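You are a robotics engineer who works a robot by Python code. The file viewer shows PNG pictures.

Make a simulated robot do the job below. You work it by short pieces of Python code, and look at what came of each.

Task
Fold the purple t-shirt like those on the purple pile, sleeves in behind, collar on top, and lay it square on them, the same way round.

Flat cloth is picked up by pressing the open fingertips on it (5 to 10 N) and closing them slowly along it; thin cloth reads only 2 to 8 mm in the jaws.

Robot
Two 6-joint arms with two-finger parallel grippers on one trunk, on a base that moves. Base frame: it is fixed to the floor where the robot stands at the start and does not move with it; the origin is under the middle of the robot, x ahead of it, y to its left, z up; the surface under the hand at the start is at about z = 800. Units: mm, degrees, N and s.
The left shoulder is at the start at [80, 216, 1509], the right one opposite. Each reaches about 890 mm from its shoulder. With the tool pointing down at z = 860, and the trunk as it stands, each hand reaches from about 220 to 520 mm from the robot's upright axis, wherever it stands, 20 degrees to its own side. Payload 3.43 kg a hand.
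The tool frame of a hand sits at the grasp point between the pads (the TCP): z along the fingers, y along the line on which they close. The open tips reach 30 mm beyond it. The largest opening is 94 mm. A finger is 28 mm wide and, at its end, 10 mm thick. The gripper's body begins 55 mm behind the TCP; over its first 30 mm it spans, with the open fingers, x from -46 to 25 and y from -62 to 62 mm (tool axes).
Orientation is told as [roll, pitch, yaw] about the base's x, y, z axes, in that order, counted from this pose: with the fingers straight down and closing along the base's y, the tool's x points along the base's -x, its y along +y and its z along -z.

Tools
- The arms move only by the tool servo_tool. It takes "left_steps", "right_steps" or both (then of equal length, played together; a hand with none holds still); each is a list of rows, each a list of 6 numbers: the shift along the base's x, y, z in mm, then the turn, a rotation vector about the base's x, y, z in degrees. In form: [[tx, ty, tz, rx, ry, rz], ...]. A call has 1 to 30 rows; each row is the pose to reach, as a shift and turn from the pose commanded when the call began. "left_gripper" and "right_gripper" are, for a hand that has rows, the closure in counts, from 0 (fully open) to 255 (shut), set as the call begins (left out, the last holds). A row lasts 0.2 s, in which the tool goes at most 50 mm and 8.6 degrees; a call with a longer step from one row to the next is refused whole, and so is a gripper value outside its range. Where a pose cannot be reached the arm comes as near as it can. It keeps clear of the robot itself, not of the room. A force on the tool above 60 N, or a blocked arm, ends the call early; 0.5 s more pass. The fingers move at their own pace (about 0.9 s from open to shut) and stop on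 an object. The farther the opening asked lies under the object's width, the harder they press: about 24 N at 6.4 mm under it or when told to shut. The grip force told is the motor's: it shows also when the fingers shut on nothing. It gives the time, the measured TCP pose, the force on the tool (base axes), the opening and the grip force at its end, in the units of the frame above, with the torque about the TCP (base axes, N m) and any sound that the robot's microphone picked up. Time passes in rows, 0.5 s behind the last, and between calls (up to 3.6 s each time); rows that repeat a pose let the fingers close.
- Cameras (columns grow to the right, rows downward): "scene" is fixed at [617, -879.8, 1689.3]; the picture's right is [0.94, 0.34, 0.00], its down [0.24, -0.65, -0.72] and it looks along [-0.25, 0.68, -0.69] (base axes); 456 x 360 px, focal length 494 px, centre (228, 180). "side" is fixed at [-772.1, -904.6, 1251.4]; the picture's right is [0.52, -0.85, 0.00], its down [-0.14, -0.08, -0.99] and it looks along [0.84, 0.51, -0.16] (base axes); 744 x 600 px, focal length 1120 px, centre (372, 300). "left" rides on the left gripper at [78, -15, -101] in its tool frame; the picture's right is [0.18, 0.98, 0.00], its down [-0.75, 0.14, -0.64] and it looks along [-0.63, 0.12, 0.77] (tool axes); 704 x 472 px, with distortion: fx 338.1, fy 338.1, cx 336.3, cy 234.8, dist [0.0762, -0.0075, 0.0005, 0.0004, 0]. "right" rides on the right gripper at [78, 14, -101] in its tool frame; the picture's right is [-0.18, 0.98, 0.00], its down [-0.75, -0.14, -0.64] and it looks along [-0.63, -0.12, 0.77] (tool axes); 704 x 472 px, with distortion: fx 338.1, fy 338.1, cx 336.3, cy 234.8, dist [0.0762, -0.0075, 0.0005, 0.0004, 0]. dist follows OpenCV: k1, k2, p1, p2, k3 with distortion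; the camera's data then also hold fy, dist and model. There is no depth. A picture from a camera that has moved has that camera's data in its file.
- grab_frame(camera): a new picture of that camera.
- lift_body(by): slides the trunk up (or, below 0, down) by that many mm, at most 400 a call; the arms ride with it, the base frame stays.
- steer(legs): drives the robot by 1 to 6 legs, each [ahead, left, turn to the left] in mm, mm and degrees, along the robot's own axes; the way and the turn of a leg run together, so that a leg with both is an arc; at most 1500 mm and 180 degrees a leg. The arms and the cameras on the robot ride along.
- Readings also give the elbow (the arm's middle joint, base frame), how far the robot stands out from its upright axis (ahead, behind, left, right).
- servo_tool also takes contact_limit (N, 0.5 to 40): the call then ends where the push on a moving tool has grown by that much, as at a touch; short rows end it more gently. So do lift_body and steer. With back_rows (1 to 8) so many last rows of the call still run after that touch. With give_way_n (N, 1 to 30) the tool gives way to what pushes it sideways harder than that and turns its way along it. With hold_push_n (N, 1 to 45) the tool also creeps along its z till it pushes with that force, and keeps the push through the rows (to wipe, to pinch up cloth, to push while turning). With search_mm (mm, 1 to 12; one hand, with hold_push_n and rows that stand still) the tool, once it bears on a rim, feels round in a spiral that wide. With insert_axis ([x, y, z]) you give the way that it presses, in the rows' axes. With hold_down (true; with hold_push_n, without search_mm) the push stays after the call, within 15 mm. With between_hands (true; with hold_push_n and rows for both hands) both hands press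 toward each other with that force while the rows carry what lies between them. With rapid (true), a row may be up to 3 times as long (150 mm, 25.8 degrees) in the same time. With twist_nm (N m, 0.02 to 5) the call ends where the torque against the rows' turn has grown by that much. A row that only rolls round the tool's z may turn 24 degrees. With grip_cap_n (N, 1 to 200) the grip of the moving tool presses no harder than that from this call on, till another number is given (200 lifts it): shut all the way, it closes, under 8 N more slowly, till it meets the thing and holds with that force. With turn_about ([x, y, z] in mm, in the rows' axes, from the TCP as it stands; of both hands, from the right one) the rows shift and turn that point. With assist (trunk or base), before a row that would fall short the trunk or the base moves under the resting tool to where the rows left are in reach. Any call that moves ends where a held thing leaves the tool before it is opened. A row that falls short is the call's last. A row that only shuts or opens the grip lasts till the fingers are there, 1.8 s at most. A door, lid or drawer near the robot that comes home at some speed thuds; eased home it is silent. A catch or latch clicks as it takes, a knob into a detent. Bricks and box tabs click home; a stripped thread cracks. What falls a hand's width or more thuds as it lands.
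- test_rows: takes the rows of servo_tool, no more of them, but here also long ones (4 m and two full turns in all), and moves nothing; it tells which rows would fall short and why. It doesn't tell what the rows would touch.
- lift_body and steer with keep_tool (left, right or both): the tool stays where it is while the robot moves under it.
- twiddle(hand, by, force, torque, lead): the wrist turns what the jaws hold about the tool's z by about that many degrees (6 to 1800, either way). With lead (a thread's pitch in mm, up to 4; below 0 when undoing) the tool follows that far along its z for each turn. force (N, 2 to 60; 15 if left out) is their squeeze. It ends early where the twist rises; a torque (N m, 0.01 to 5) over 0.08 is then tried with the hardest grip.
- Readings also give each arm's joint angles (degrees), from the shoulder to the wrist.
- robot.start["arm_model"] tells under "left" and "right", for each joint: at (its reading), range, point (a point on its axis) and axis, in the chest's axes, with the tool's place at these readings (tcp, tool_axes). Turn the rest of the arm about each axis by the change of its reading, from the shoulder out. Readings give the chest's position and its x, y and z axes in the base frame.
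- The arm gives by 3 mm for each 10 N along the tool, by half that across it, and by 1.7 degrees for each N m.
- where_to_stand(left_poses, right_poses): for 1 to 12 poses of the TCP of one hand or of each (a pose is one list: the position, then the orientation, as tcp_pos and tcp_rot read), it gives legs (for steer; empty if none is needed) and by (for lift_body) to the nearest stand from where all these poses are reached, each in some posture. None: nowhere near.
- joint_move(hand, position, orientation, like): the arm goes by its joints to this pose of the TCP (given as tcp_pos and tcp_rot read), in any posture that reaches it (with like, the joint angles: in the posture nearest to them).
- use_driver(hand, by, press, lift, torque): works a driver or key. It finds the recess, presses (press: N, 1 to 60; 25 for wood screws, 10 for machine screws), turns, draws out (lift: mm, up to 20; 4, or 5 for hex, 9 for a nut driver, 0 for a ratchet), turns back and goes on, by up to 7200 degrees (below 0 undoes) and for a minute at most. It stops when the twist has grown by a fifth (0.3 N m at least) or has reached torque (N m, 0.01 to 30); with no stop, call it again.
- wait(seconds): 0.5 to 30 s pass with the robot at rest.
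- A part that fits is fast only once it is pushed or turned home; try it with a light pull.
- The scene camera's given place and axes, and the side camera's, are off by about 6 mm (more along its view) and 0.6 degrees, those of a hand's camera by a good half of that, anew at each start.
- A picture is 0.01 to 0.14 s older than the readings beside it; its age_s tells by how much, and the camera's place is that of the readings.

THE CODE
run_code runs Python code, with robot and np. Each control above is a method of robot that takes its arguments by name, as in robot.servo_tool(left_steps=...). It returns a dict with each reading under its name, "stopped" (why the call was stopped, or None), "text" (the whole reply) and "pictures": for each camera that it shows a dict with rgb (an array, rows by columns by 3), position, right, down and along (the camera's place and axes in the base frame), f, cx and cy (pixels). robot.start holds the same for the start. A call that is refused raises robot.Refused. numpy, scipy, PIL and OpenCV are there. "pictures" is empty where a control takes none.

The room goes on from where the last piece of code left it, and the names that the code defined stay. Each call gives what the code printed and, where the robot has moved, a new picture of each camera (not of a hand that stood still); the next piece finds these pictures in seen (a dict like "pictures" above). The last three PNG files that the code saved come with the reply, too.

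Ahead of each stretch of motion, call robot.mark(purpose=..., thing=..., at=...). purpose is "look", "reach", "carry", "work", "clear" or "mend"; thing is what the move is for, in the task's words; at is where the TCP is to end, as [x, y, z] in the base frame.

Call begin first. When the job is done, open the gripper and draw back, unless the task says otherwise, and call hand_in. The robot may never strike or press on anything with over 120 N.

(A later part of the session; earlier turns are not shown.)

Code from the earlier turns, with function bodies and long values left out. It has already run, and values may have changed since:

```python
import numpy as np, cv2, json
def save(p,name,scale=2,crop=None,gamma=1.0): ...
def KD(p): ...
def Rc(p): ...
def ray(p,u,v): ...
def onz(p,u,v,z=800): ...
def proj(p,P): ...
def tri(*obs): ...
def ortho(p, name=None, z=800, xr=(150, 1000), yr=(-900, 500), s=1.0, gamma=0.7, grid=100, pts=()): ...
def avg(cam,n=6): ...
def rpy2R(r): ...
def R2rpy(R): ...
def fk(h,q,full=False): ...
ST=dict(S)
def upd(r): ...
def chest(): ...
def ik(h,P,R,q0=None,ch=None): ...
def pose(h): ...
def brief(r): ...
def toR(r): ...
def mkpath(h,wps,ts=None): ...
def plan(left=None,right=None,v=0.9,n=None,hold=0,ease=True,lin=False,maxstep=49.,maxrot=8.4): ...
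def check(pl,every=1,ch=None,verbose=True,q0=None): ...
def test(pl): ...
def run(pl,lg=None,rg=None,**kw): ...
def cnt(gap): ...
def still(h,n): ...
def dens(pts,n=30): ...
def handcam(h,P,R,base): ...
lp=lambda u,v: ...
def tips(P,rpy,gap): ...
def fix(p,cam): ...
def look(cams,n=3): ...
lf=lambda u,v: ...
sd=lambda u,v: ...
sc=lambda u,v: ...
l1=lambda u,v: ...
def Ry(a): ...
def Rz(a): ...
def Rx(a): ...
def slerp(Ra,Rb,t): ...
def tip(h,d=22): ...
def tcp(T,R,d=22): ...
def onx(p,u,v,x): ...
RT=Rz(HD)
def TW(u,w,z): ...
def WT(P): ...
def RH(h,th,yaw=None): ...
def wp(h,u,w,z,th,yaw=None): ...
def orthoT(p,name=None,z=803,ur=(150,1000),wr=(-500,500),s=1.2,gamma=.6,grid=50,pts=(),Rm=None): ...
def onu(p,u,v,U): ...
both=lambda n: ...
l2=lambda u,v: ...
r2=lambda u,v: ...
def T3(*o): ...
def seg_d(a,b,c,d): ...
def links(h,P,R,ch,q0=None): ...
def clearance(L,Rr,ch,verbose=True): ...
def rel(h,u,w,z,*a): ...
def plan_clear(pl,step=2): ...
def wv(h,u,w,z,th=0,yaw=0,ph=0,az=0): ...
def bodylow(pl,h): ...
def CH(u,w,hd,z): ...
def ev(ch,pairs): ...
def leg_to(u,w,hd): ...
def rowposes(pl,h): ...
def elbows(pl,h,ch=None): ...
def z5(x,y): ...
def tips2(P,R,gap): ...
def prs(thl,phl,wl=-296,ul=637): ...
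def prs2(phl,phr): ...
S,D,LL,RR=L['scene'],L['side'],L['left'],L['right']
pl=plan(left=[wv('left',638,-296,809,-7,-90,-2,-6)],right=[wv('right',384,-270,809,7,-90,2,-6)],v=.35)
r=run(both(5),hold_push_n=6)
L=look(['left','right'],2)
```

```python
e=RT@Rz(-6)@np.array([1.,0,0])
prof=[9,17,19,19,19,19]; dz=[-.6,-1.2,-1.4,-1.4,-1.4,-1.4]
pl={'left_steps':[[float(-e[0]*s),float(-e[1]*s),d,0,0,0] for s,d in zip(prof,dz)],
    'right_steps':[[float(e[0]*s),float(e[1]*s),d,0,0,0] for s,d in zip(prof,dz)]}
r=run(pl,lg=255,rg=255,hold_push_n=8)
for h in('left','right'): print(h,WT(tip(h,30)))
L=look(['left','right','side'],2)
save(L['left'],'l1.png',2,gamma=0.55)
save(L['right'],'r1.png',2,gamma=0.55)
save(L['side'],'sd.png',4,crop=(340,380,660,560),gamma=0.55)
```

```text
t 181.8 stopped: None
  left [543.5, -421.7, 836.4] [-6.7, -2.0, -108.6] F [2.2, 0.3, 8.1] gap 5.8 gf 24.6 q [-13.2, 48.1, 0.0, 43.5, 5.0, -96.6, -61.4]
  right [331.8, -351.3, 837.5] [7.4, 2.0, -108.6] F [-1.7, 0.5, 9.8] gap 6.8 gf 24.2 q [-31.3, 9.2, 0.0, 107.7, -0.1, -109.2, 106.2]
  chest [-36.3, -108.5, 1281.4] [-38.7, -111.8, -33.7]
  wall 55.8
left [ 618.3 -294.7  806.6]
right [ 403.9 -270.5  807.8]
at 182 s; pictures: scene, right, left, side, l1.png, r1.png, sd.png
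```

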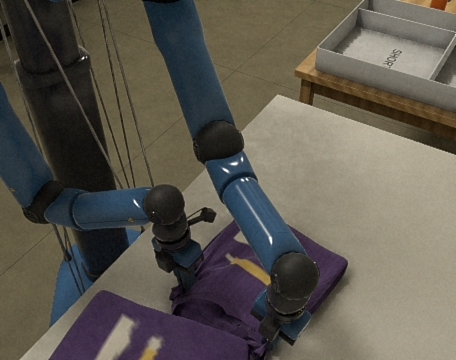

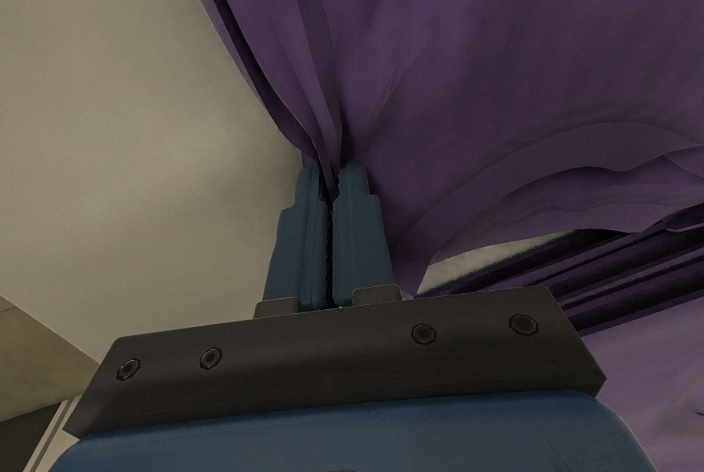

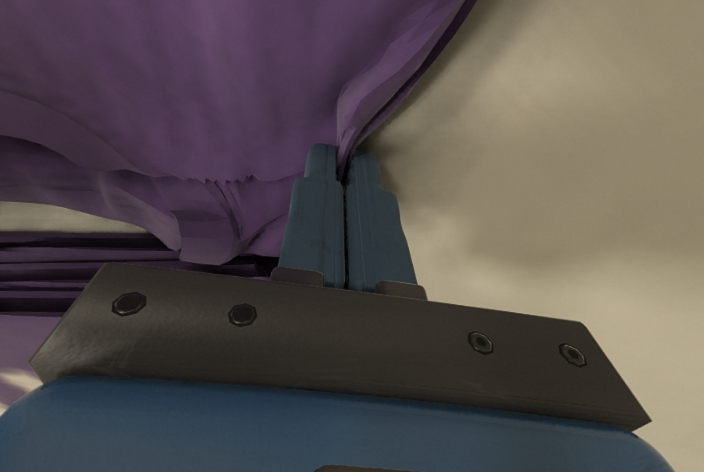

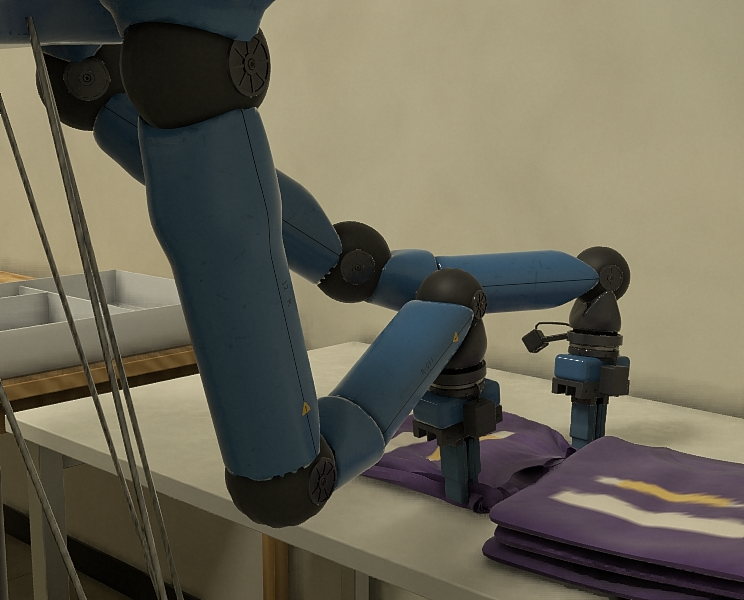

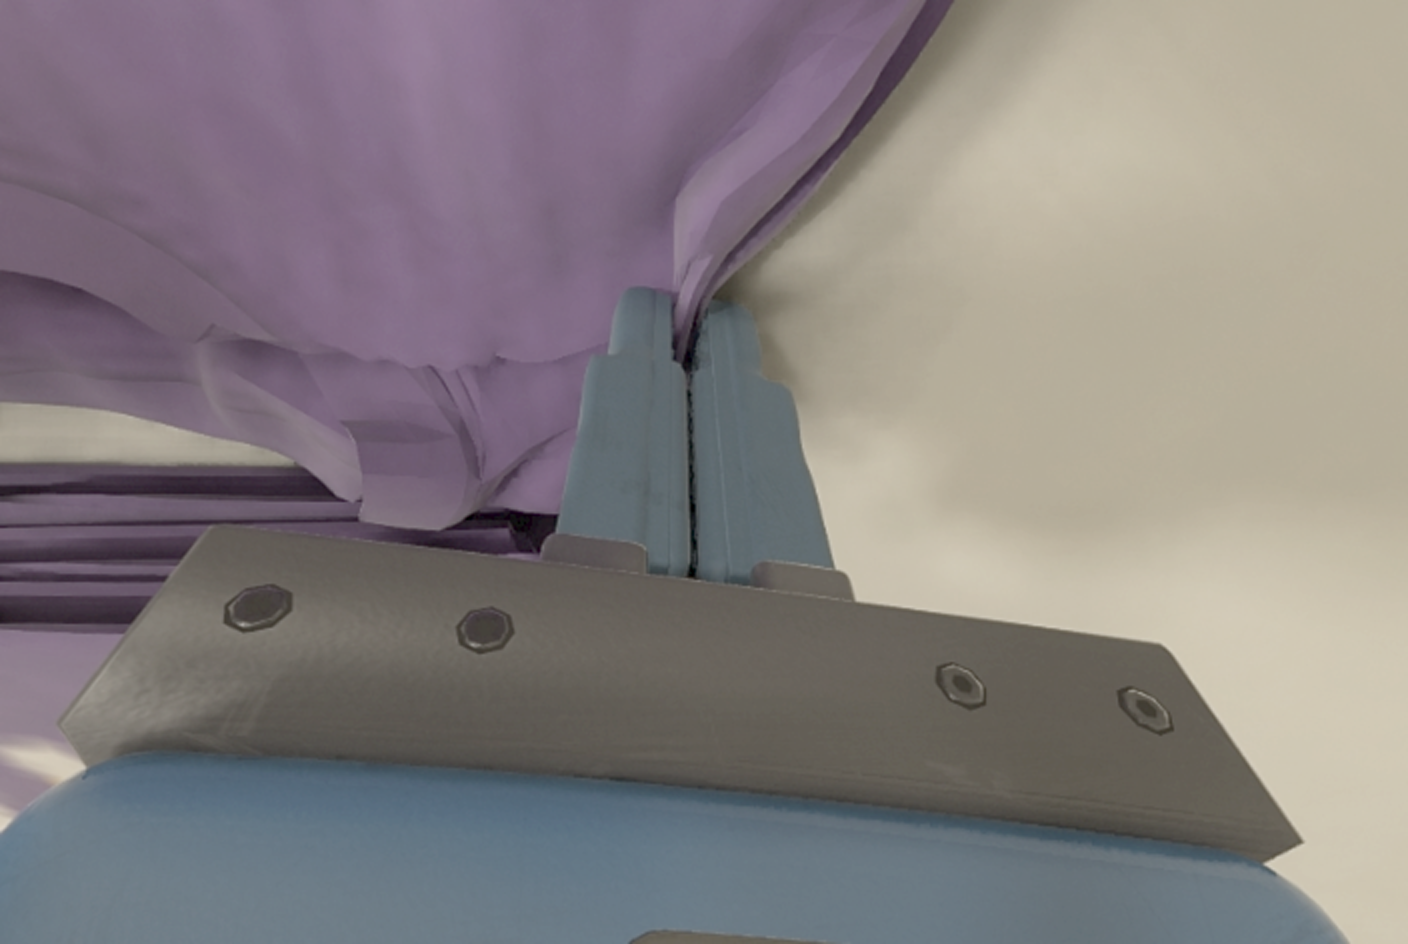

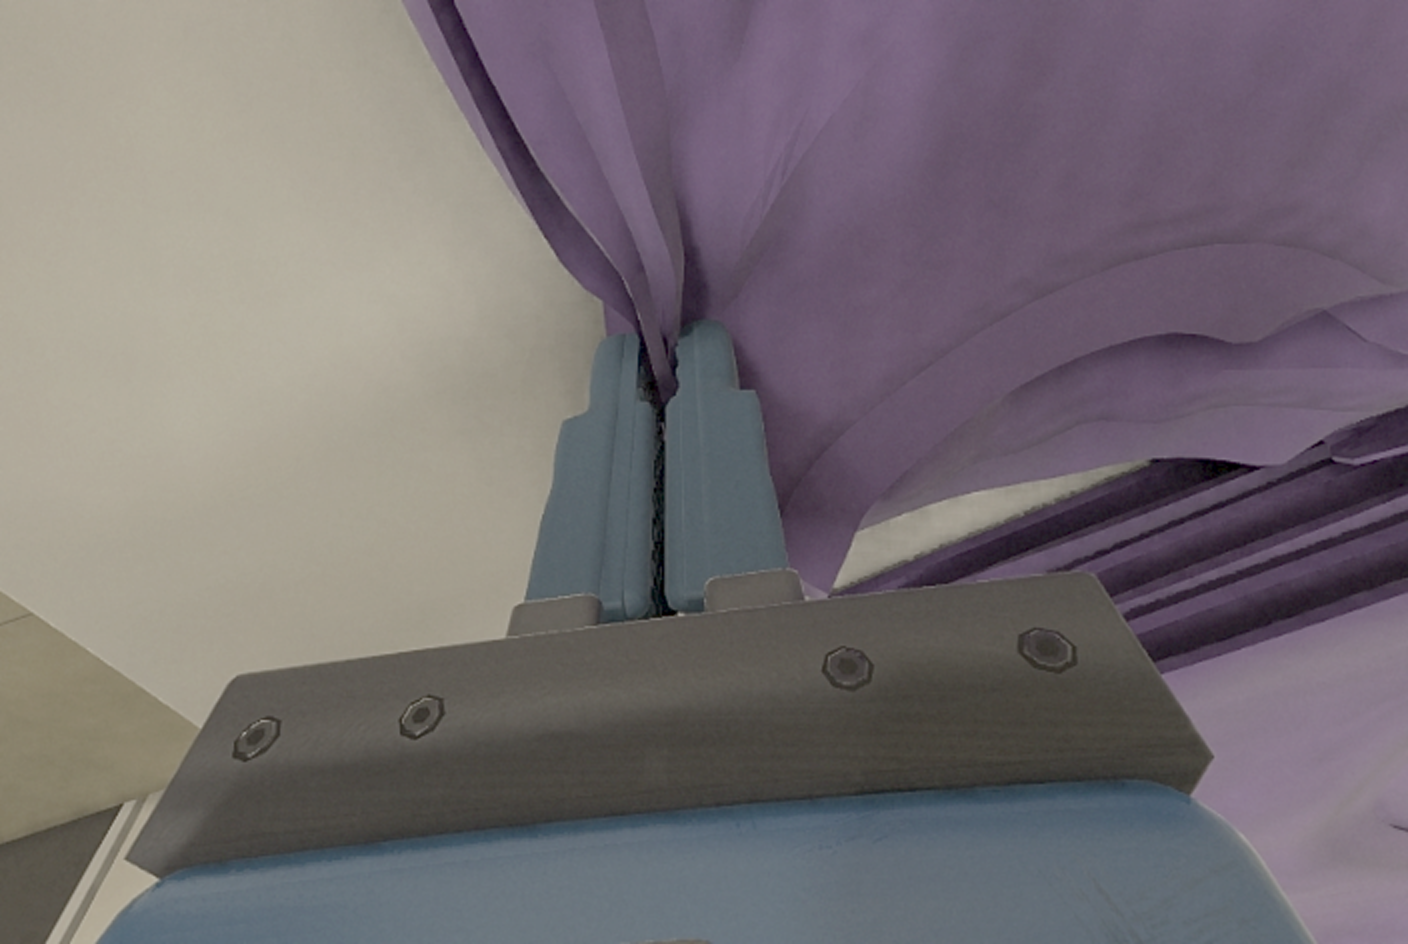

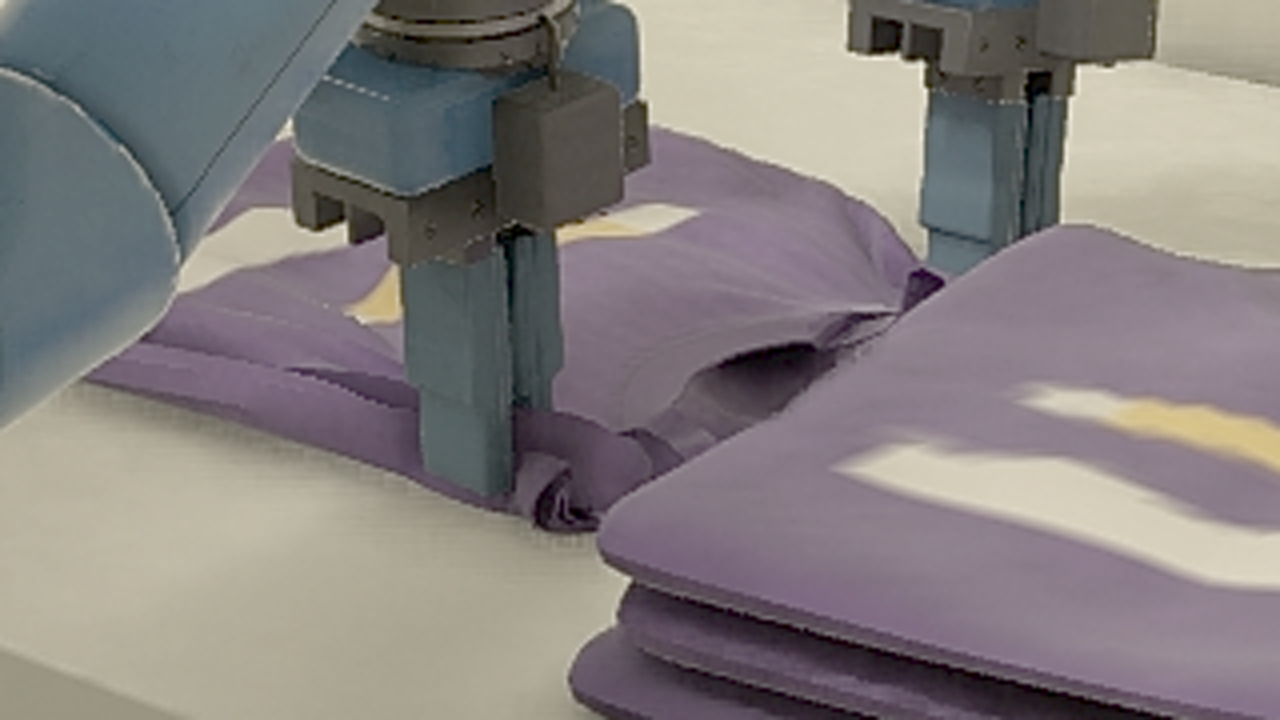

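```python
Dg=215.0
def pair(u,w,z,al,be,ro,d=None,rl=None):
    d=d or Dg; c,s=np.cos(np.radians(al)),np.sin(np.radians(al)); rl=ro if rl is None else rl
    return (wv('left',u+c*d/2,w+s*d/2,z,-rl,-90,-be,al),wv('right',u-c*d/2,w-s*d/2,z,ro,-90,-be,al))
def pairW(x,y,z,psi,be,ro,d=None):
    u,w,_=WT(np.array([x,y,z])); return pair(u,w,z,psi+12.5+90,be,ro,d)
def ev2(ch,prs_):
    out=[]
    for a,b in prs_:
        ql,el,A=links('left',*a,ch,[0,20,0,80,0,-70,0]); qr,er,B=links('right',*b,ch,[0,20,0,80,0,-70,0])
        out.append((round(min(seg_d(x[1],x[2],y[1],y[2])-x[3]-y[3] for x in A for y in B)),round(max(el,er),1),np.round(ql[[0,1,3,4,5,6]]).astype(int).tolist(),np.round(qr[[0,1,3,4,5,6]]).astype(int).tolist()))
    return out
for xb,zt in [(-150,1430),(-180,1400),(-200,1350),(-220,1300),(-150,1480)]:
    ch=(np.array([xb,-586-(345-xb)*np.tan(np.radians(-2.5)),zt]),Rz(-2.5))
    print(xb,zt,WT(ch[0]))
    for o in ev2(ch,[pairW(190,-579,1160,-2.5,50,25),pairW(190,-579,1160,-2.5,35,25),pairW(320,-585,1030,-2.5,30,25),pairW(457,-591,868,-2.5,0,25),pairW(457,-591,868,-2.5,0,45)]): print('   ',o)
```

```text
-150 1430 [ -24.3 -583.5 1430. ]
    (153, 85.6, [17, -34, 147, 55, -73, -30], [17, -34, 147, 55, -73, -30])
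    (153, 81.9, [8, -4, 147, 45, -115, 8], [8, -4, 147, 45, -115, 8])
    (153, 0.0, [-2, -6, 130, 24, -93, 3], [-2, -6, 130, 24, -93, 3])
    (153, 0.0, [-1, 30, 57, 25, -87, 0], [-1, 30, 57, 25, -87, 0])
    (159, 0.0, [6, 34, 42, 45, -84, -15], [6, 34, 41, 45, -84, -15])
-180 1400 [ -53.9 -588.7 1400. ]
    (153, 88.4, [14, -12, 147, 51, -94, -10], [14, -12, 147, 51, -94, -10])
    (153, 74.0, [6, 2, 147, 44, -115, 13], [6, 2, 147, 44, -115, 13])
    (153, 0.0, [-2, 2, 128, 24, -98, 5], [-2, 2, 128, 24, -98, 5])
    (153, 0.0, [-1, 36, 53, 25, -88, 0], [-1, 36, 53, 25, -88, 0])
    (159, 0.0, [6, 40, 36, 45, -84, -14], [6, 40, 36, 45, -84, -14])
-200 1350 [ -73.6 -592.2 1350. ]
    (153, 90.5, [10, 11, 147, 50, -115, 11], [9, 11, 147, 50, -115, 11])
    (153, 81.2, [7, 10, 147, 49, -115, 19], [7, 10, 147, 49, -115, 19])
    (153, 0.0, [-2, 10, 129, 25, -107, 9], [-2, 10, 129, 25, -107, 9])
    (153, 0.0, [-1, 39, 55, 25, -94, 3], [-1, 39, 55, 25, -94, 3])
    (159, 0.0, [6, 42, 42, 45, -90, -8], [6, 42, 42, 45, -90, -8])
-220 1300 [ -93.3 -595.6 1300. ]
    (153, 86.0, [10, 20, 147, 53, -115, 17], [9, 20, 147, 53, -115, 17])
    (153, 86.5, [9, 18, 147, 54, -115, 25], [9, 18, 147, 54, -115, 25])
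    (153, 0.0, [-1, 18, 128, 27, -114, 13], [-1, 18, 128, 27, -114, 13])
    (153, 0.0, [-1, 44, 55, 25, -98, 5], [-1, 44, 55, 25, -98, 5])
    (159, 0.0, [6, 45, 45, 45, -94, -4], [6, 45, 45, 45, -94, -4])
-150 1480 [ -24.3 -583.5 1480. ]
    (153, 50.5, [6, -40, 147, 42, -60, -25], [6, -40, 147, 42, -59, -25])
    (153, 58.4, [7, -18, 147, 38, -100, -2], [6, -18, 147, 37, -100, -2])
    (153, 0.0, [-2, -9, 124, 24, -84, -1], [-2, -9, 124, 24, -84, -1])
    (153, 0.0, [-1, 33, 42, 26, -76, -6], [-1, 33, 42, 26, -76, -6])
    (159, 6.9, [6, 44, 12, 48, -70, -29], [6, 44, 12, 48, -70, -29])
at 182 s; pictures: none, as the robot has not moved
```

```python
def ykx(x): return -586+(x-345)*np.tan(np.radians(-2.5))
for xb in(-240,-270,-300,-330):
  for zt in(1281,1340,1400,1460):
    ch=(np.array([xb,ykx(xb),zt]),Rz(-2.5))
    o=ev2(ch,[pairW(185,ykx(185),1150,-2.5,55,30),pairW(190,ykx(190),1135,-2.5,50,30),pairW(260,ykx(260),1090,-2.5,45,30),pairW(457,ykx(457),870,-2.5,12,30),pairW(457,ykx(457),870,-2.5,20,45)])
    print(xb,zt,[(a[1],a[2][2],a[2][4]) for a in o])
```

```text
-240 1281 [(68.7, 147, -115), (58.2, 147, -115), (0.0, 144, -113), (0.0, 65, -93), (0.0, 63, -87)]
-240 1340 [(60.2, 147, -104), (47.9, 147, -108), (0.0, 142, -102), (0.0, 56, -84), (0.0, 51, -79)]
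-240 1400 [(37.4, 147, -86), (26.3, 147, -92), (0.0, 137, -90), (0.0, 40, -73), (0.0, 29, -69)]
-240 1460 [(3.3, 147, -75), (0.0, 146, -80), (0.0, 130, -80), (9.3, 12, -55), (21.2, 12, -56)]
-270 1281 [(45.9, 147, -115), (34.9, 147, -115), (0.0, 139, -110), (0.0, 53, -88), (0.0, 51, -83)]
-270 1340 [(38.0, 147, -103), (25.3, 147, -107), (0.0, 136, -100), (0.0, 41, -78), (0.0, 34, -74)]
-270 1400 [(16.8, 147, -88), (4.8, 147, -93), (0.0, 132, -90), (4.8, 12, -60), (13.5, 12, -61)]
-270 1460 [(0.0, 144, -76), (0.0, 141, -81), (0.0, 125, -80), (29.1, 12, -52), (39.8, 12, -53)]
-300 1281 [(22.3, 147, -115), (10.5, 147, -115), (0.0, 133, -108), (0.0, 36, -80), (0.0, 32, -76)]
-300 1340 [(14.6, 147, -102), (1.6, 147, -105), (0.0, 131, -99), (5.3, 12, -65), (10.7, 12, -65)]
-300 1400 [(0.0, 146, -89), (0.0, 143, -93), (0.0, 126, -89), (25.2, 12, -57), (32.9, 12, -57)]
-300 1460 [(0.0, 140, -77), (0.0, 137, -81), (0.0, 120, -79), (49.4, 12, -49), (59.0, 12, -50)]
-330 1281 [(0.0, 147, -111), (0.0, 144, -114), (0.0, 127, -106), (10.8, 12, -68), (13.0, 12, -67)]
-330 1340 [(0.0, 145, -100), (0.0, 142, -103), (0.0, 125, -97), (26.2, 12, -61), (30.8, 12, -61)]
-330 1400 [(0.0, 141, -88), (0.0, 138, -92), (0.0, 121, -88), (46.0, 12, -54), (52.8, 12, -54)]
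-330 1460 [(0.0, 135, -77), (0.0, 132, -81), (0.0, 115, -78), (70.2, 12, -47), (78.8, 12, -47)]
at 182 s; pictures: none, as the robot has not moved
```

```python
for ro in(55,65):
 for xb in(-170,-200,-230,-260):
  for zt in(1281,1340,1400):
    ch=(np.array([xb,ykx(xb),zt]),Rz(-2.5))
    o=ev2(ch,[pairW(180,ykx(180),1165,-2.5,70,ro),pairW(190,ykx(190),1135,-2.5,60,ro),pairW(260,ykx(260),1090,-2.5,50,ro),pairW(457,ykx(457),870,-2.5,5,55)])
    print(ro,xb,zt,[(a[1],a[2][2],a[2][3],a[2][4]) for a in o])
```

```text
55 -170 1281 [(60.5, 147, 94, -100), (47.0, 147, 88, -104), (0.0, 144, 71, -104), (0.0, 67, 56, -99)]
55 -170 1340 [(39.6, 147, 88, -98), (26.3, 147, 82, -101), (0.0, 139, 68, -99), (0.0, 55, 55, -93)]
55 -170 1400 [(10.8, 147, 81, -95), (0.0, 146, 74, -96), (0.0, 132, 67, -94), (0.0, 34, 55, -84)]
55 -200 1281 [(43.3, 147, 88, -98), (29.4, 147, 82, -103), (0.0, 139, 69, -102), (0.0, 56, 55, -96)]
55 -200 1340 [(24.6, 147, 83, -95), (10.7, 147, 76, -98), (0.0, 135, 67, -98), (0.0, 41, 55, -89)]
55 -200 1400 [(0.0, 146, 76, -91), (0.0, 143, 72, -94), (0.0, 128, 66, -93), (8.5, 12, 56, -76)]
55 -230 1281 [(25.3, 147, 81, -97), (11.1, 147, 76, -101), (0.0, 134, 67, -101), (0.0, 41, 55, -92)]
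55 -230 1340 [(8.4, 147, 76, -93), (0.0, 145, 71, -97), (0.0, 130, 66, -96), (3.8, 12, 56, -80)]
55 -230 1400 [(0.0, 143, 74, -89), (0.0, 139, 70, -92), (0.0, 123, 65, -91), (26.2, 12, 56, -73)]
55 -260 1281 [(6.5, 147, 75, -96), (0.0, 145, 71, -100), (0.0, 129, 66, -100), (4.1, 12, 55, -83)]
55 -260 1340 [(0.0, 145, 72, -91), (0.0, 141, 70, -95), (0.0, 124, 65, -95), (22.4, 12, 56, -76)]
55 -260 1400 [(0.0, 139, 73, -87), (0.0, 135, 69, -90), (0.0, 118, 64, -90), (44.3, 12, 56, -70)]
65 -170 1281 [(32.1, 147, 98, -101), (18.4, 147, 93, -104), (0.0, 137, 81, -103), (0.0, 67, 56, -99)]
65 -170 1340 [(12.4, 147, 92, -101), (0.0, 146, 86, -103), (0.0, 132, 79, -101), (0.0, 55, 55, -93)]
65 -170 1400 [(0.0, 143, 87, -100), (0.0, 139, 83, -102), (0.0, 125, 77, -98), (0.0, 34, 55, -84)]
65 -200 1281 [(14.7, 147, 92, -99), (1.1, 147, 87, -102), (0.0, 132, 80, -102), (0.0, 56, 55, -96)]
65 -200 1340 [(0.0, 146, 87, -98), (0.0, 142, 84, -101), (0.0, 127, 77, -100), (0.0, 41, 55, -89)]
65 -200 1400 [(0.0, 140, 85, -98), (0.0, 136, 82, -99), (0.0, 120, 76, -97), (8.5, 12, 56, -76)]
65 -230 1281 [(0.0, 146, 86, -98), (0.0, 142, 84, -101), (0.0, 127, 78, -100), (0.0, 41, 55, -92)]
65 -230 1340 [(0.0, 142, 85, -96), (0.0, 138, 82, -99), (0.0, 122, 76, -98), (3.8, 12, 56, -80)]
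65 -230 1400 [(0.0, 136, 84, -95), (0.0, 131, 80, -97), (0.0, 115, 75, -95), (26.2, 12, 56, -73)]
65 -260 1281 [(0.0, 141, 84, -96), (0.0, 138, 82, -100), (0.0, 121, 77, -99), (4.1, 12, 55, -83)]
65 -260 1340 [(0.0, 137, 83, -95), (0.0, 133, 80, -98), (0.0, 116, 75, -97), (22.4, 12, 56, -76)]
65 -260 1400 [(0.0, 131, 82, -93), (0.0, 127, 79, -95), (0.0, 110, 74, -94), (44.3, 12, 56, -70)]
at 182 s; pictures: none, as the robot has not moved
```

```python
K=[(512,-255,870,-4,10,9),(512,-215,950,0,25,12),(505,-185,1030,5,40,16),(495,-170,1100,15,52,22),(475,-175,1145,32,62,35),(440,-210,1170,52,68,52),(395,-262,1175,69,70,70)]
for k,o in zip(K,ev2(chest(),[pair(*k) for k in K])): print(k,o)
```

```text
(512, -255, 870, -4, 10, 9) (0, 18.8, [-7, 43, 63, 14, -110, -62], [-41, 13, 112, -15, -115, 105])
(512, -215, 950, 0, 25, 12) (-25, 51.5, [3, 39, 80, 33, -115, -58], [-54, 17, 114, -37, -115, 96])
(505, -185, 1030, 5, 40, 16) (-6, 56.4, [13, 36, 92, 55, -115, -49], [-63, 22, 114, -61, -115, 78])
(495, -170, 1100, 15, 52, 22) (10, 25.4, [20, 36, 101, 72, -115, -36], [-68, 25, 122, -73, -115, 55])
(475, -175, 1145, 32, 62, 35) (108, 0.0, [26, 34, 110, 85, -115, -23], [-65, 16, 146, -58, -104, 33])
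(440, -210, 1170, 52, 68, 52) (161, 76.7, [28, 25, 125, 91, -106, -13], [-4, 5, 147, 46, -80, 0])
(395, -262, 1175, 69, 70, 70) (164, 0.0, [24, 14, 139, 91, -98, -9], [20, 13, 139, 88, -97, -9])
at 182 s; pictures: none, as the robot has not moved
```

```python
import itertools,time
def score(ch,k,rl):
    a,b=pair(*k,rl=rl)
    ql,el,A=links('left',*a,ch,[0,35,0,80,20,-100,-50]); qr,er,B=links('right',*b,ch,[-30,10,0,120,-10,-100,80])
    c=min(seg_d(x[1],x[2],y[1],y[2])-x[3]-y[3] for x in A for y in B)
    return c,max(el,er),ql,qr
t0=time.time()
for z,als,bes in [(880,(-3,5),(10,20)),(960,(0,10,20),(20,35)),(1040,(10,20,30),(35,50)),(1110,(20,30,40),(50,65))]:
    res=[]
    for al,be,w,u,ro in itertools.product(als,bes,(-200,-250),(510,540),(30,50)):
        c,e_,ql,qr=score(chest(),(u,w,z,al,be,ro),max(3,al*.6+(z-807)*.05))
        m=min(115-abs(ql[5]),115-abs(qr[5]),147-qr[3],ql[3]-20)
        if e_<.5: res.append((round(min(c/5,m),1),round(c),round(m),(u,w,z,al,be,ro)))
    res.sort(reverse=True); print(z,len(res),time.time()-t0)
    for x in res[:7]: print('   ',x)
```

```text
880 30 0.7055015563964844
    (np.float64(9.3), 75, 9, (540, -250, 880, 5, 20, 50))
    (np.float64(9.2), 46, 11, (540, -250, 880, -3, 20, 50))
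    (np.float64(7.9), 40, 8, (540, -250, 880, -3, 10, 50))
    (np.float64(7.8), 39, 9, (540, -250, 880, 5, 20, 30))
    (np.float64(7.5), 38, 8, (510, -250, 880, -3, 20, 50))
    (np.float64(6.2), 70, 6, (510, -250, 880, 5, 20, 50))
    (np.float64(6.2), 35, 6, (510, -250, 880, 5, 20, 30))
960 16 1.8131229877471924
    (np.float64(5.3), 49, 5, (540, -250, 960, 0, 35, 50))
    (np.float64(4.2), 95, 4, (540, -250, 960, 10, 35, 50))
    (np.float64(4.2), 56, 4, (540, -250, 960, 10, 35, 30))
    (np.float64(3.5), 142, 4, (540, -250, 960, 20, 35, 50))
    (np.float64(3.5), 104, 4, (540, -250, 960, 20, 35, 30))
    (np.float64(2.8), 49, 3, (510, -250, 960, 0, 35, 50))
    (np.float64(2.2), 11, 4, (540, -250, 960, 0, 35, 30))
1040 20 3.000922918319702
    (np.float64(5.4), 155, 5, (540, -250, 1040, 30, 50, 30))
    (np.float64(4.6), 158, 5, (540, -250, 1040, 30, 50, 50))
    (np.float64(4.5), 154, 4, (540, -250, 1040, 20, 50, 50))
    (np.float64(4.5), 107, 4, (540, -250, 1040, 20, 50, 30))
    (np.float64(4.2), 106, 4, (540, -250, 1040, 10, 50, 50))
    (np.float64(4.2), 53, 4, (540, -250, 1040, 10, 50, 30))
    (np.float64(4.1), 155, 4, (510, -250, 1040, 30, 50, 30))
1110 21 4.262040376663208
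    (np.float64(9.0), 143, 9, (540, -250, 1110, 30, 65, 30))
    (np.float64(9.0), 89, 9, (540, -250, 1110, 20, 65, 30))
    (np.float64(8.2), 90, 8, (510, -250, 1110, 20, 65, 30))
    (np.float64(8.0), 156, 8, (540, -200, 1110, 40, 65, 30))
    (np.float64(6.3), 103, 6, (540, -200, 1110, 30, 65, 30))
    (np.float64(5.5), 101, 6, (510, -200, 1110, 30, 65, 30))
    (np.float64(4.8), 116, 5, (540, -200, 1110, 20, 65, 50))
at 182 s; pictures: none, as the robot has not moved
```

```python
def pplan(Ks,**kw):
    ps=[pair(*k[:6],rl=(k[6] if len(k)>6 else None),d=(k[7] if len(k)>7 else None)) for k in Ks]
    return plan(left=[p[0] for p in ps],right=[p[1] for p in ps],**kw)
pl=pplan([(514,-272,828,-6,5,12,7),(522,-248,880,-4,17,28,6)],v=.55)
check(pl); plan_clear(pl,1)
tx=robot.test_rows(**pl)['text'];print(tx[:300])
if 'short' not in tx:
    robot.mark(purpose="carry",thing="folded purple t-shirt",at=[float(x) for x in TW(522,-240,905)])
    r=run(pl)
    L=look(['left','right','side','scene'],2)
    save(L['scene'],'s2.png',5,crop=(130,160,380,360),gamma=0.55)
    save(L['side'],'sd.png',4,crop=(300,340,660,560),gamma=0.55)
```

```text
left rows 8 max err 0.0 at 0 qend [  -4.2   40.2    0.    69.8   19.  -108.5  -63.1] max dq 5.0
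right rows 8 max err 0.0 at 0 qend [ -49.2    7.7    0.   117.1  -28.9 -105.4  104.9] max dq 5.0
clearances [44, 38, 30, 22, 13, 7, 4, 3]
right hand would fall short: row 7, 8 (row 7: the arm would meet the other arm; short by 6.0 mm and 2.0 degrees; another posture of the arm reaches the last pose; with assist the robot looks for a place from which the rows are in reach)
at 183 s; pictures: scene, side
```

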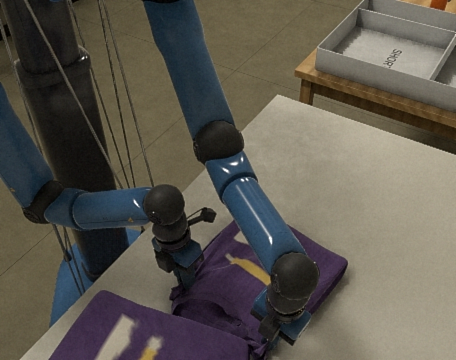

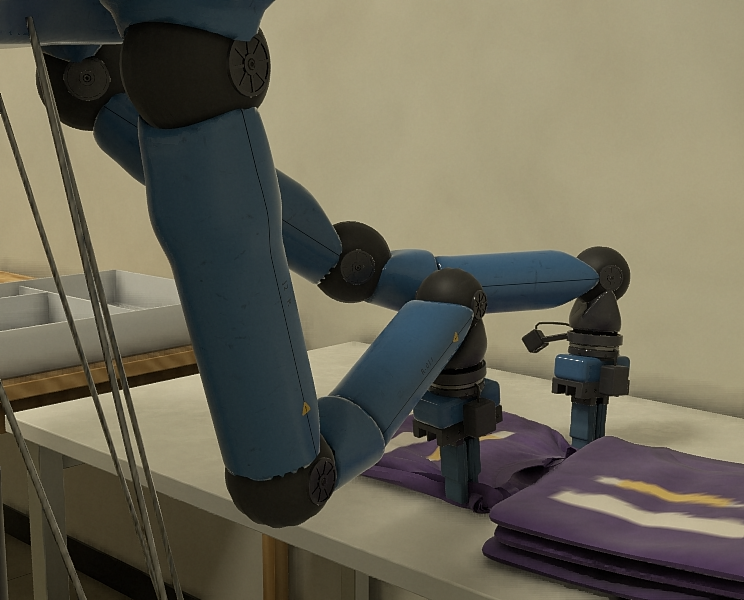

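```python
pl=pplan([(517,-273,828,-4,5,14,7),(534,-252,880,2,18,36,6)],v=.55)
check(pl); plan_clear(pl,1)
tx=robot.test_rows(**pl)['text'];print(tx[:300])
if 'short' not in tx:
    robot.mark(purpose="carry",thing="folded purple t-shirt",at=[float(x) for x in TW(530,-243,905)])
    r=run(pl)
    L=look(['left','right','side','scene'],2)
    save(L['scene'],'s2.png',5,crop=(130,160,380,360),gamma=0.55)
    save(L['side'],'sd.png',4,crop=(300,340,660,560),gamma=0.55)
```

```text
left rows 9 max err 0.0 at 0 qend [  -2.7   39.9    0.    70.1   19.6 -106.6  -58.7] max dq 5.0
right rows 9 max err 0.0 at 0 qend [-46.5   1.5   0.  121.1 -27.4 -92.5  98.6] max dq 5.0
clearances [46, 45, 40, 34, 30, 30, 32, 35, 37]
every row is in reach
t 184.9 stopped: None
  left [577.1, -372.1, 904.5] [-6.3, -18.0, -100.1] F [-0.8, -1.4, -0.7] gap 5.2 gf 24.1 q [-2.6, 39.5, 0.0, 70.4, 19.8, -106.6, -58.4]
  right [344.4, -332.8, 899.1] [35.7, -18.1, -100.6] F [-2.8, 1.5, -1.1] gap 6.2 gf 24.3 q [-46.6, 1.2, 0.0, 121.0, -27.6, -92.4, 98.8]
  chest [-34.8, -109.7, 1281.4] [-38.7, -111.8, -33.7]
  wall 76.9
at 186 s; pictures: scene, right, left, side, s2.png, sd.png
```

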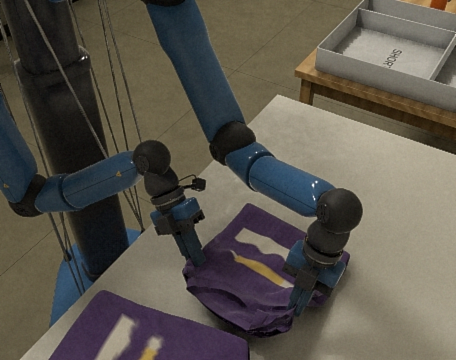

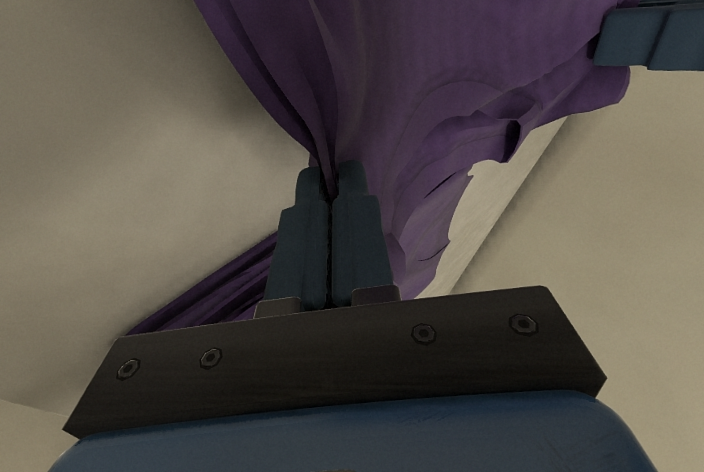

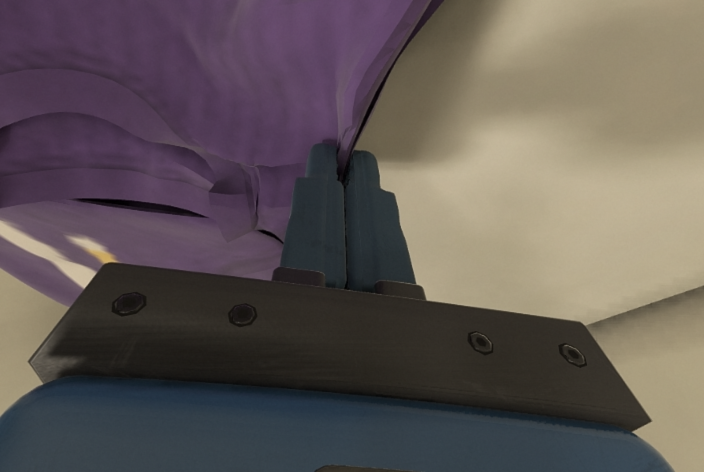

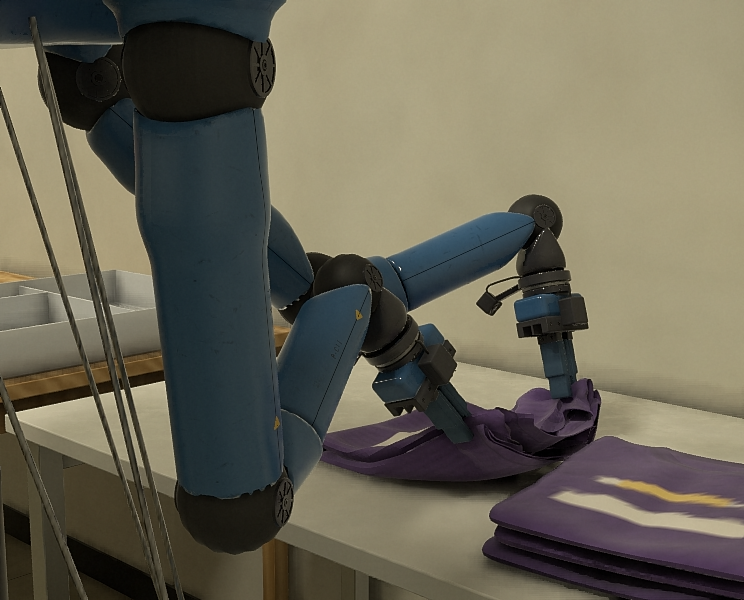

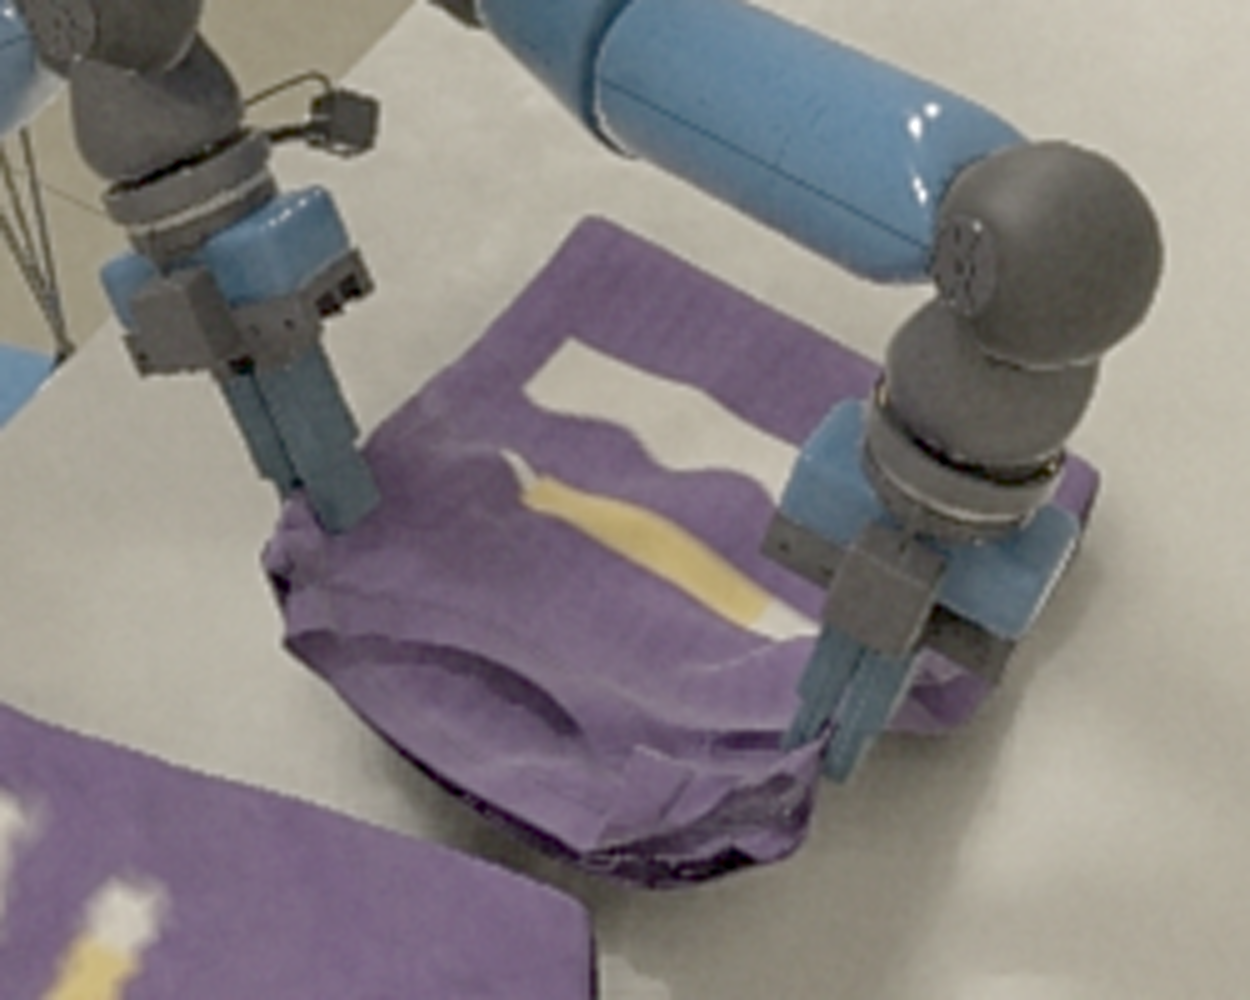

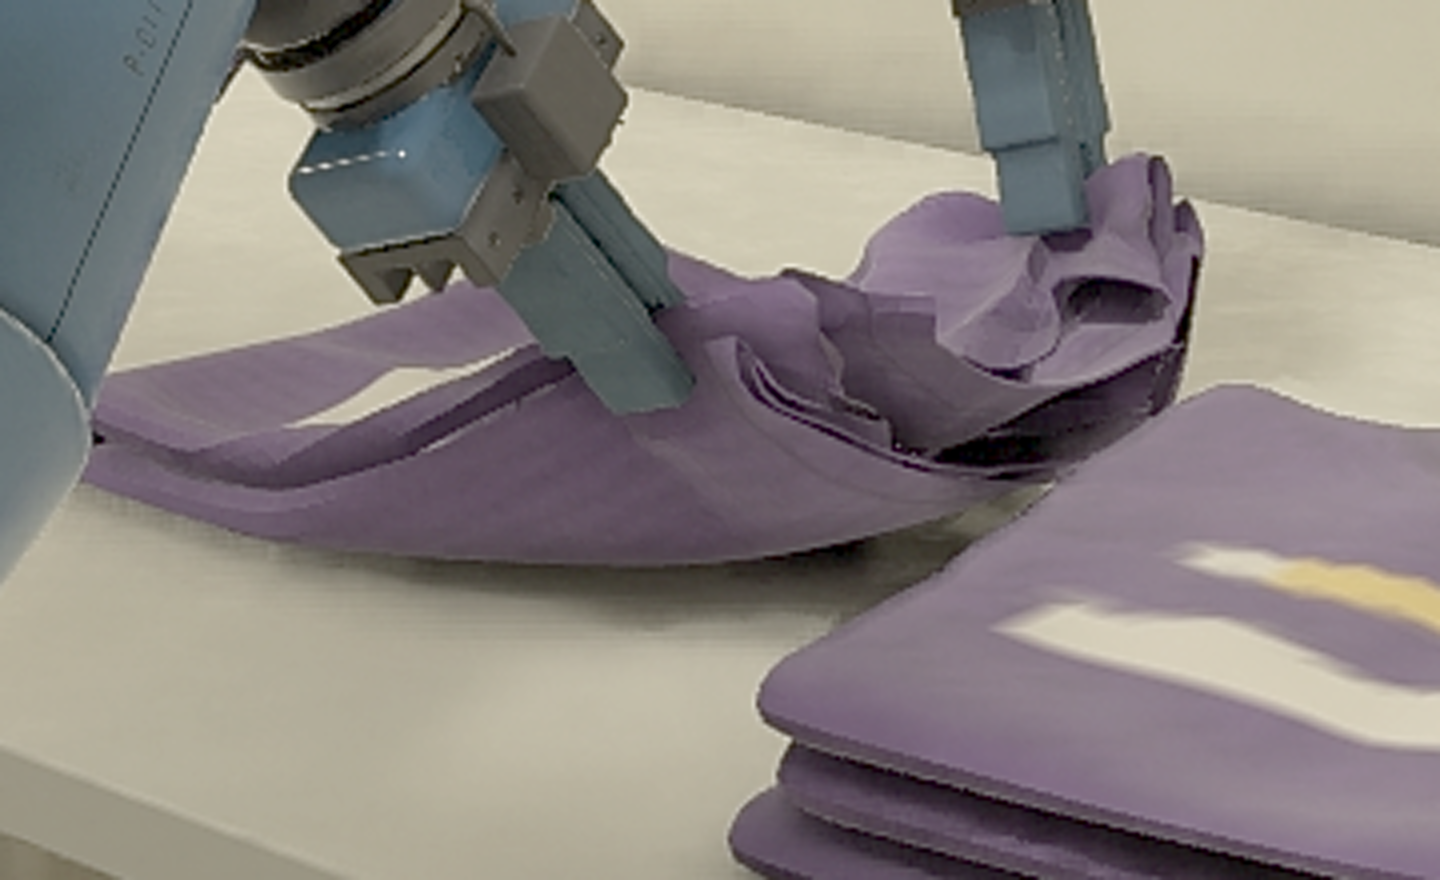

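```python
Dg=228.
K=[(540,-245,960,6,36,45,11),(540,-238,1040,13,52,45,19),(535,-228,1110,25,65,44,32),(495,-240,1160,46,70,54,52),(412,-275,1178,69,72,70,70)]
pl=pplan(K,v=.62)
print(len(pl['left_steps']))
check(pl); plan_clear(pl,1)
q={h:np.array(ST[h+'_joint angles']) for h in('left','right')}
for a,b in zip(rowposes(pl,'left'),rowposes(pl,'right')):
    q['left'],e1=ik('left',*a,q['left'],chest()); q['right'],e2=ik('right',*b,q['right'],chest())
    print(round(np.linalg.norm((a[0]+30*a[1][:,2])-(b[0]+30*b[1][:,2]))),e1,e2,np.round(q['left']).astype(int),np.round(q['right']).astype(int))
tx=robot.test_rows(**pl)['text'];print(tx[:400])
```

```text
25
left rows 25 max err 0.0 at 0 qend [ 22.7  15.6   0.  135.7  90.  -96.9 -12. ] max dq 6.0
right rows 25 max err 46.6 at 15 qend [ 21.2  15.7   0.  135.5  89.2 -96.5 -12.1] max dq 23.0
clearances [40, 44, 52, 61, 71, 82, 95, 102, 114, 129, 145, 168, 171, 172, 172, 173, 174, 175, 175, 176, 176, 176, 177, 177, 177]
217 0.0 0.0 [  -2   40    0   71   21 -107  -58] [-47   1   0 122 -29 -92  98]
221 0.0 0.0 [   0   40    0   72   25 -108  -58] [-49   1   0 123 -32 -92  96]
225 0.0 0.0 [   2   40    0   74   30 -108  -57] [-51   1   0 125 -36 -92  92]
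227 0.0 0.0 [   4   40    0   76   35 -109  -56] [-52   1   0 127 -40 -92  88]
228 0.0 0.0 [   6   41    0   78   41 -110  -55] [-54   2   0 128 -44 -91  84]
228 0.0 0.0 [   8   41    0   79   47 -110  -53] [-55   3   0 130 -46 -92  77]
228 0.0 0.0 [  10   41    0   81   53 -111  -51] [-55   4   0 132 -49 -92  70]
228 0.0 0.0 [  13   41    0   83   59 -110  -48] [-56   5   0 134 -51 -92  64]
227 0.0 0.0 [  15   41    0   84   65 -110  -46] [-55   6   0 137 -50 -91  56]
227 0.0 0.0 [  17   40    0   86   71 -110  -44] [-54   7   0 140 -49 -89  49]
228 0.0 0.0 [  19   40    0   88   76 -109  -42] [-52   7   0 142 -47 -88  42]
228 0.0 0.0 [  20   40    0   90   79 -108  -40] [-49   6   0 146 -40 -85  36]
228 0.0 10.6 [  21   39    0   93   81 -108  -37] [-45   6   0 147 -33 -83  32]
228 0.0 26.6 [  22   37    0   96   84 -108  -34] [-40   5   0 147 -26 -79  29]
228 0.0 40.0 [  22   36    0  100   86 -107  -31] [-33   4   0 147 -12 -73  23]
228 0.0 46.6 [  22   34    0  103   87 -106  -29] [-20   3   0 147  10 -70  12]
228 0.0 44.2 [  23   32    0  106   89 -105  -26] [ -9   4   0 147  30 -74   3]
228 0.0 36.5 [  23   30    0  110   89 -104  -24] [ -2   6   0 147  43 -79   0]
228 0.0 26.1 [  23   28    0  114   90 -103  -22] [  4   7   0 147  52 -83  -2]
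228 0.0 14.2 [  24   26    0  118   90 -102  -20] [  8   9   0 147  59 -86  -4]
228 0.0 1.2 [  24   24    0  122   91 -101  -18] [ 12  10   0 147  66 -89  -4]
228 0.0 0.0 [  24   21    0  127   91 -100  -16] [ 16  12   0 144  74 -91  -7]
228 0.0 0.0 [ 23  19   0 131  90 -98 -14] [ 19  14   0 140  82 -94  -9]
228 0.0 0.0 [ 23  16   0 134  90 -97 -12] [ 20  15   0 137  87 -96 -11]
228 0.0 0.0 [ 23  16   0 136  90 -97 -12] [ 21  16   0 136  89 -96 -12]
right hand would fall short: row 13, 14, 15, 16, 17, 18, 19, 20, 21, 22, 23, 24, 25 (row 13: joint 3 at its end (1 is at the shoulder); short by 11.0 mm and 4.0 degrees; another posture of the arm reaches the last pose; with assist the robot looks for a place from which the rows are in reach)
at 186 s; pictures: scene, side
```

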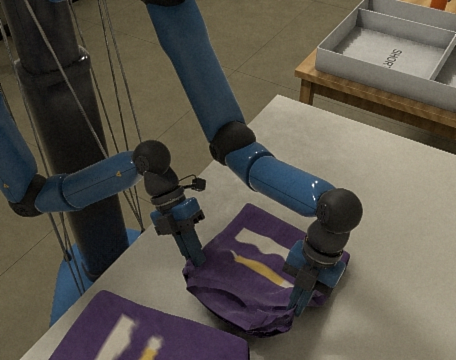

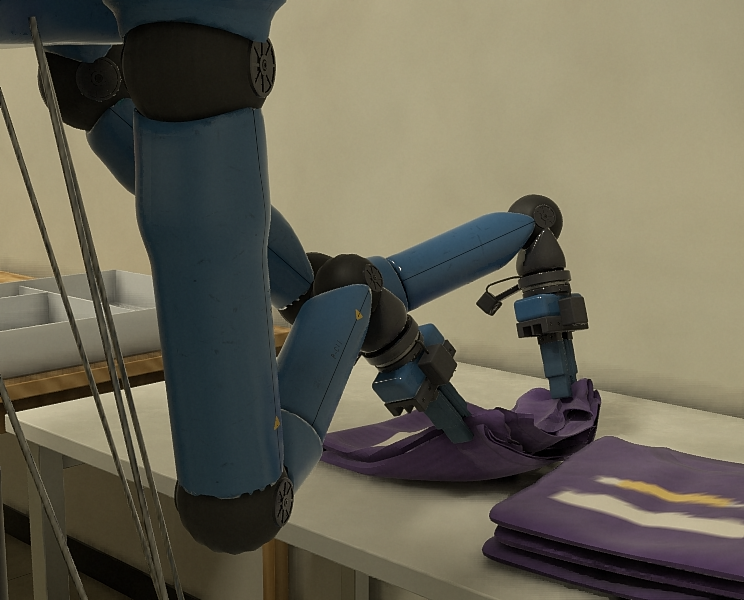

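```python
K=[(542,-245,960,6,36,45,11),(548,-238,1040,13,52,44,19),(562,-235,1115,25,64,42,32),(565,-262,1170,46,68,52,50),(510,-290,1190,64,70,66,66),(425,-282,1190,69,72,70,70)]
pl=pplan(K,v=.66)
print(len(pl['left_steps']))
check(pl); plan_clear(pl,2)
q={h:np.array(ST[h+'_joint angles']) for h in('left','right')}
for a,b in zip(rowposes(pl,'left'),rowposes(pl,'right')):
    q['left'],e1=ik('left',*a,q['left'],chest()); q['right'],e2=ik('right',*b,q['right'],chest())
    print(round(np.linalg.norm((a[0]+30*a[1][:,2])-(b[0]+30*b[1][:,2]))),e1,e2,np.round(q['left']).astype(int),np.round(q['right']).astype(int), np.round(WT(a[0]-205*a[1][:,2])))
tx=robot.test_rows(**pl)['text'];print(tx[:400])
```

```text
25
left rows 25 max err 0.0 at 0 qend [ 21.5  18.8   0.  133.7  89.  -96.3 -10.7] max dq 7.0
right rows 25 max err 0.0 at 0 qend [ 20.6  19.    0.  133.3  88.8 -96.2 -10.9] max dq 13.0
clearances [40, 53, 74, 95, 119, 165, 170, 172, 176, 180, 177, 176, 177]
217 0.0 0.0 [  -2   40    0   71   21 -107  -58] [-47   1   0 122 -29 -92  98] [ 666. -168. 1102.]
220 0.0 0.0 [   0   40    0   72   25 -108  -58] [-49   1   0 123 -32 -92  95] [ 671. -152. 1113.]
224 0.0 0.0 [   2   40    0   74   31 -108  -57] [-51   1   0 125 -37 -92  92] [ 678. -130. 1126.]
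227 0.0 0.0 [   4   41    0   76   36 -109  -56] [-52   2   0 127 -41 -92  87] [ 683. -108. 1138.]
229 0.0 0.0 [   7   41    0   77   42 -110  -55] [-54   2   0 128 -44 -91  82] [ 687.  -86. 1150.]
229 0.0 0.0 [   9   41    0   79   49 -110  -53] [-54   4   0 130 -47 -92  75] [ 690.  -62. 1161.]
228 0.0 0.0 [  11   42    0   80   56 -110  -51] [-55   6   0 132 -50 -93  68] [ 693.  -39. 1171.]
228 0.0 0.0 [  14   42    0   81   62 -110  -48] [-55   8   0 134 -51 -92  60] [ 695.  -17. 1181.]
228 0.0 0.0 [  16   44    0   81   68 -110  -46] [-53  10   0 136 -49 -91  51] [ 700.    5. 1194.]
228 0.0 0.0 [  18   44    0   81   73 -108  -44] [-50  11   0 138 -46 -89  42] [ 702.   23. 1202.]
227 0.0 0.0 [  19   45    0   82   76 -108  -42] [-46  12   0 141 -38 -87  36] [ 701.   32. 1208.]
226 0.0 0.0 [  19   44    0   83   78 -107  -40] [-40  12   0 144 -28 -85  30] [ 696.   36. 1215.]
226 0.0 0.0 [  20   44    0   85   80 -106  -37] [-33  12   0 145 -16 -84  25] [ 690.   40. 1221.]
226 0.0 0.0 [  20   44    0   88   81 -105  -35] [-25  13   0 146  -3 -84  19] [ 683.   43. 1225.]
227 0.0 0.0 [  20   43    0   90   82 -104  -32] [-18  14   0 145   9 -84  14] [ 675.   45. 1226.]
228 0.0 0.0 [  20   42    0   92   83 -103  -30] [-11  15   0 144  21 -83  10] [ 666.   47. 1227.]
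230 0.0 0.0 [  20   40    0   95   84 -102  -28] [ -5  17   0 141  33 -84   6] [ 655.   48. 1228.]
231 0.0 0.0 [  20   38    0   99   85 -101  -26] [  1  18   0 138  44 -84   2] [ 640.   48. 1228.]
232 0.0 0.0 [  20   36    0  103   86 -100  -24] [  6  20   0 135  55 -86  -2] [ 621.   47. 1228.]
232 0.0 0.0 [ 20  34   0 108  86 -99 -21] [  9  22   0 132  64 -88  -6] [ 601.   46. 1226.]
229 0.0 0.0 [ 20  31   0 113  86 -98 -18] [ 12  23   0 129  72 -90  -9] [ 578.   45. 1223.]
226 0.0 0.0 [ 20  28   0 118  87 -97 -16] [ 14  23   0 128  77 -91 -10] [ 551.   46. 1221.]
227 0.0 0.0 [ 20  24   0 126  88 -97 -14] [ 17  21   0 130  83 -94 -11] [ 516.   51. 1218.]
228 0.0 0.0 [ 21  20   0 131  89 -96 -12] [ 20  20   0 132  87 -96 -11] [ 486.   56. 1216.]
228 0.0 0.0 [ 22  19   0 134  89 -96 -11] [ 21  19   0 133  89 -96 -11] [ 474.   58. 1215.]
every row is in reach
at 186 s; pictures: scene, side
```

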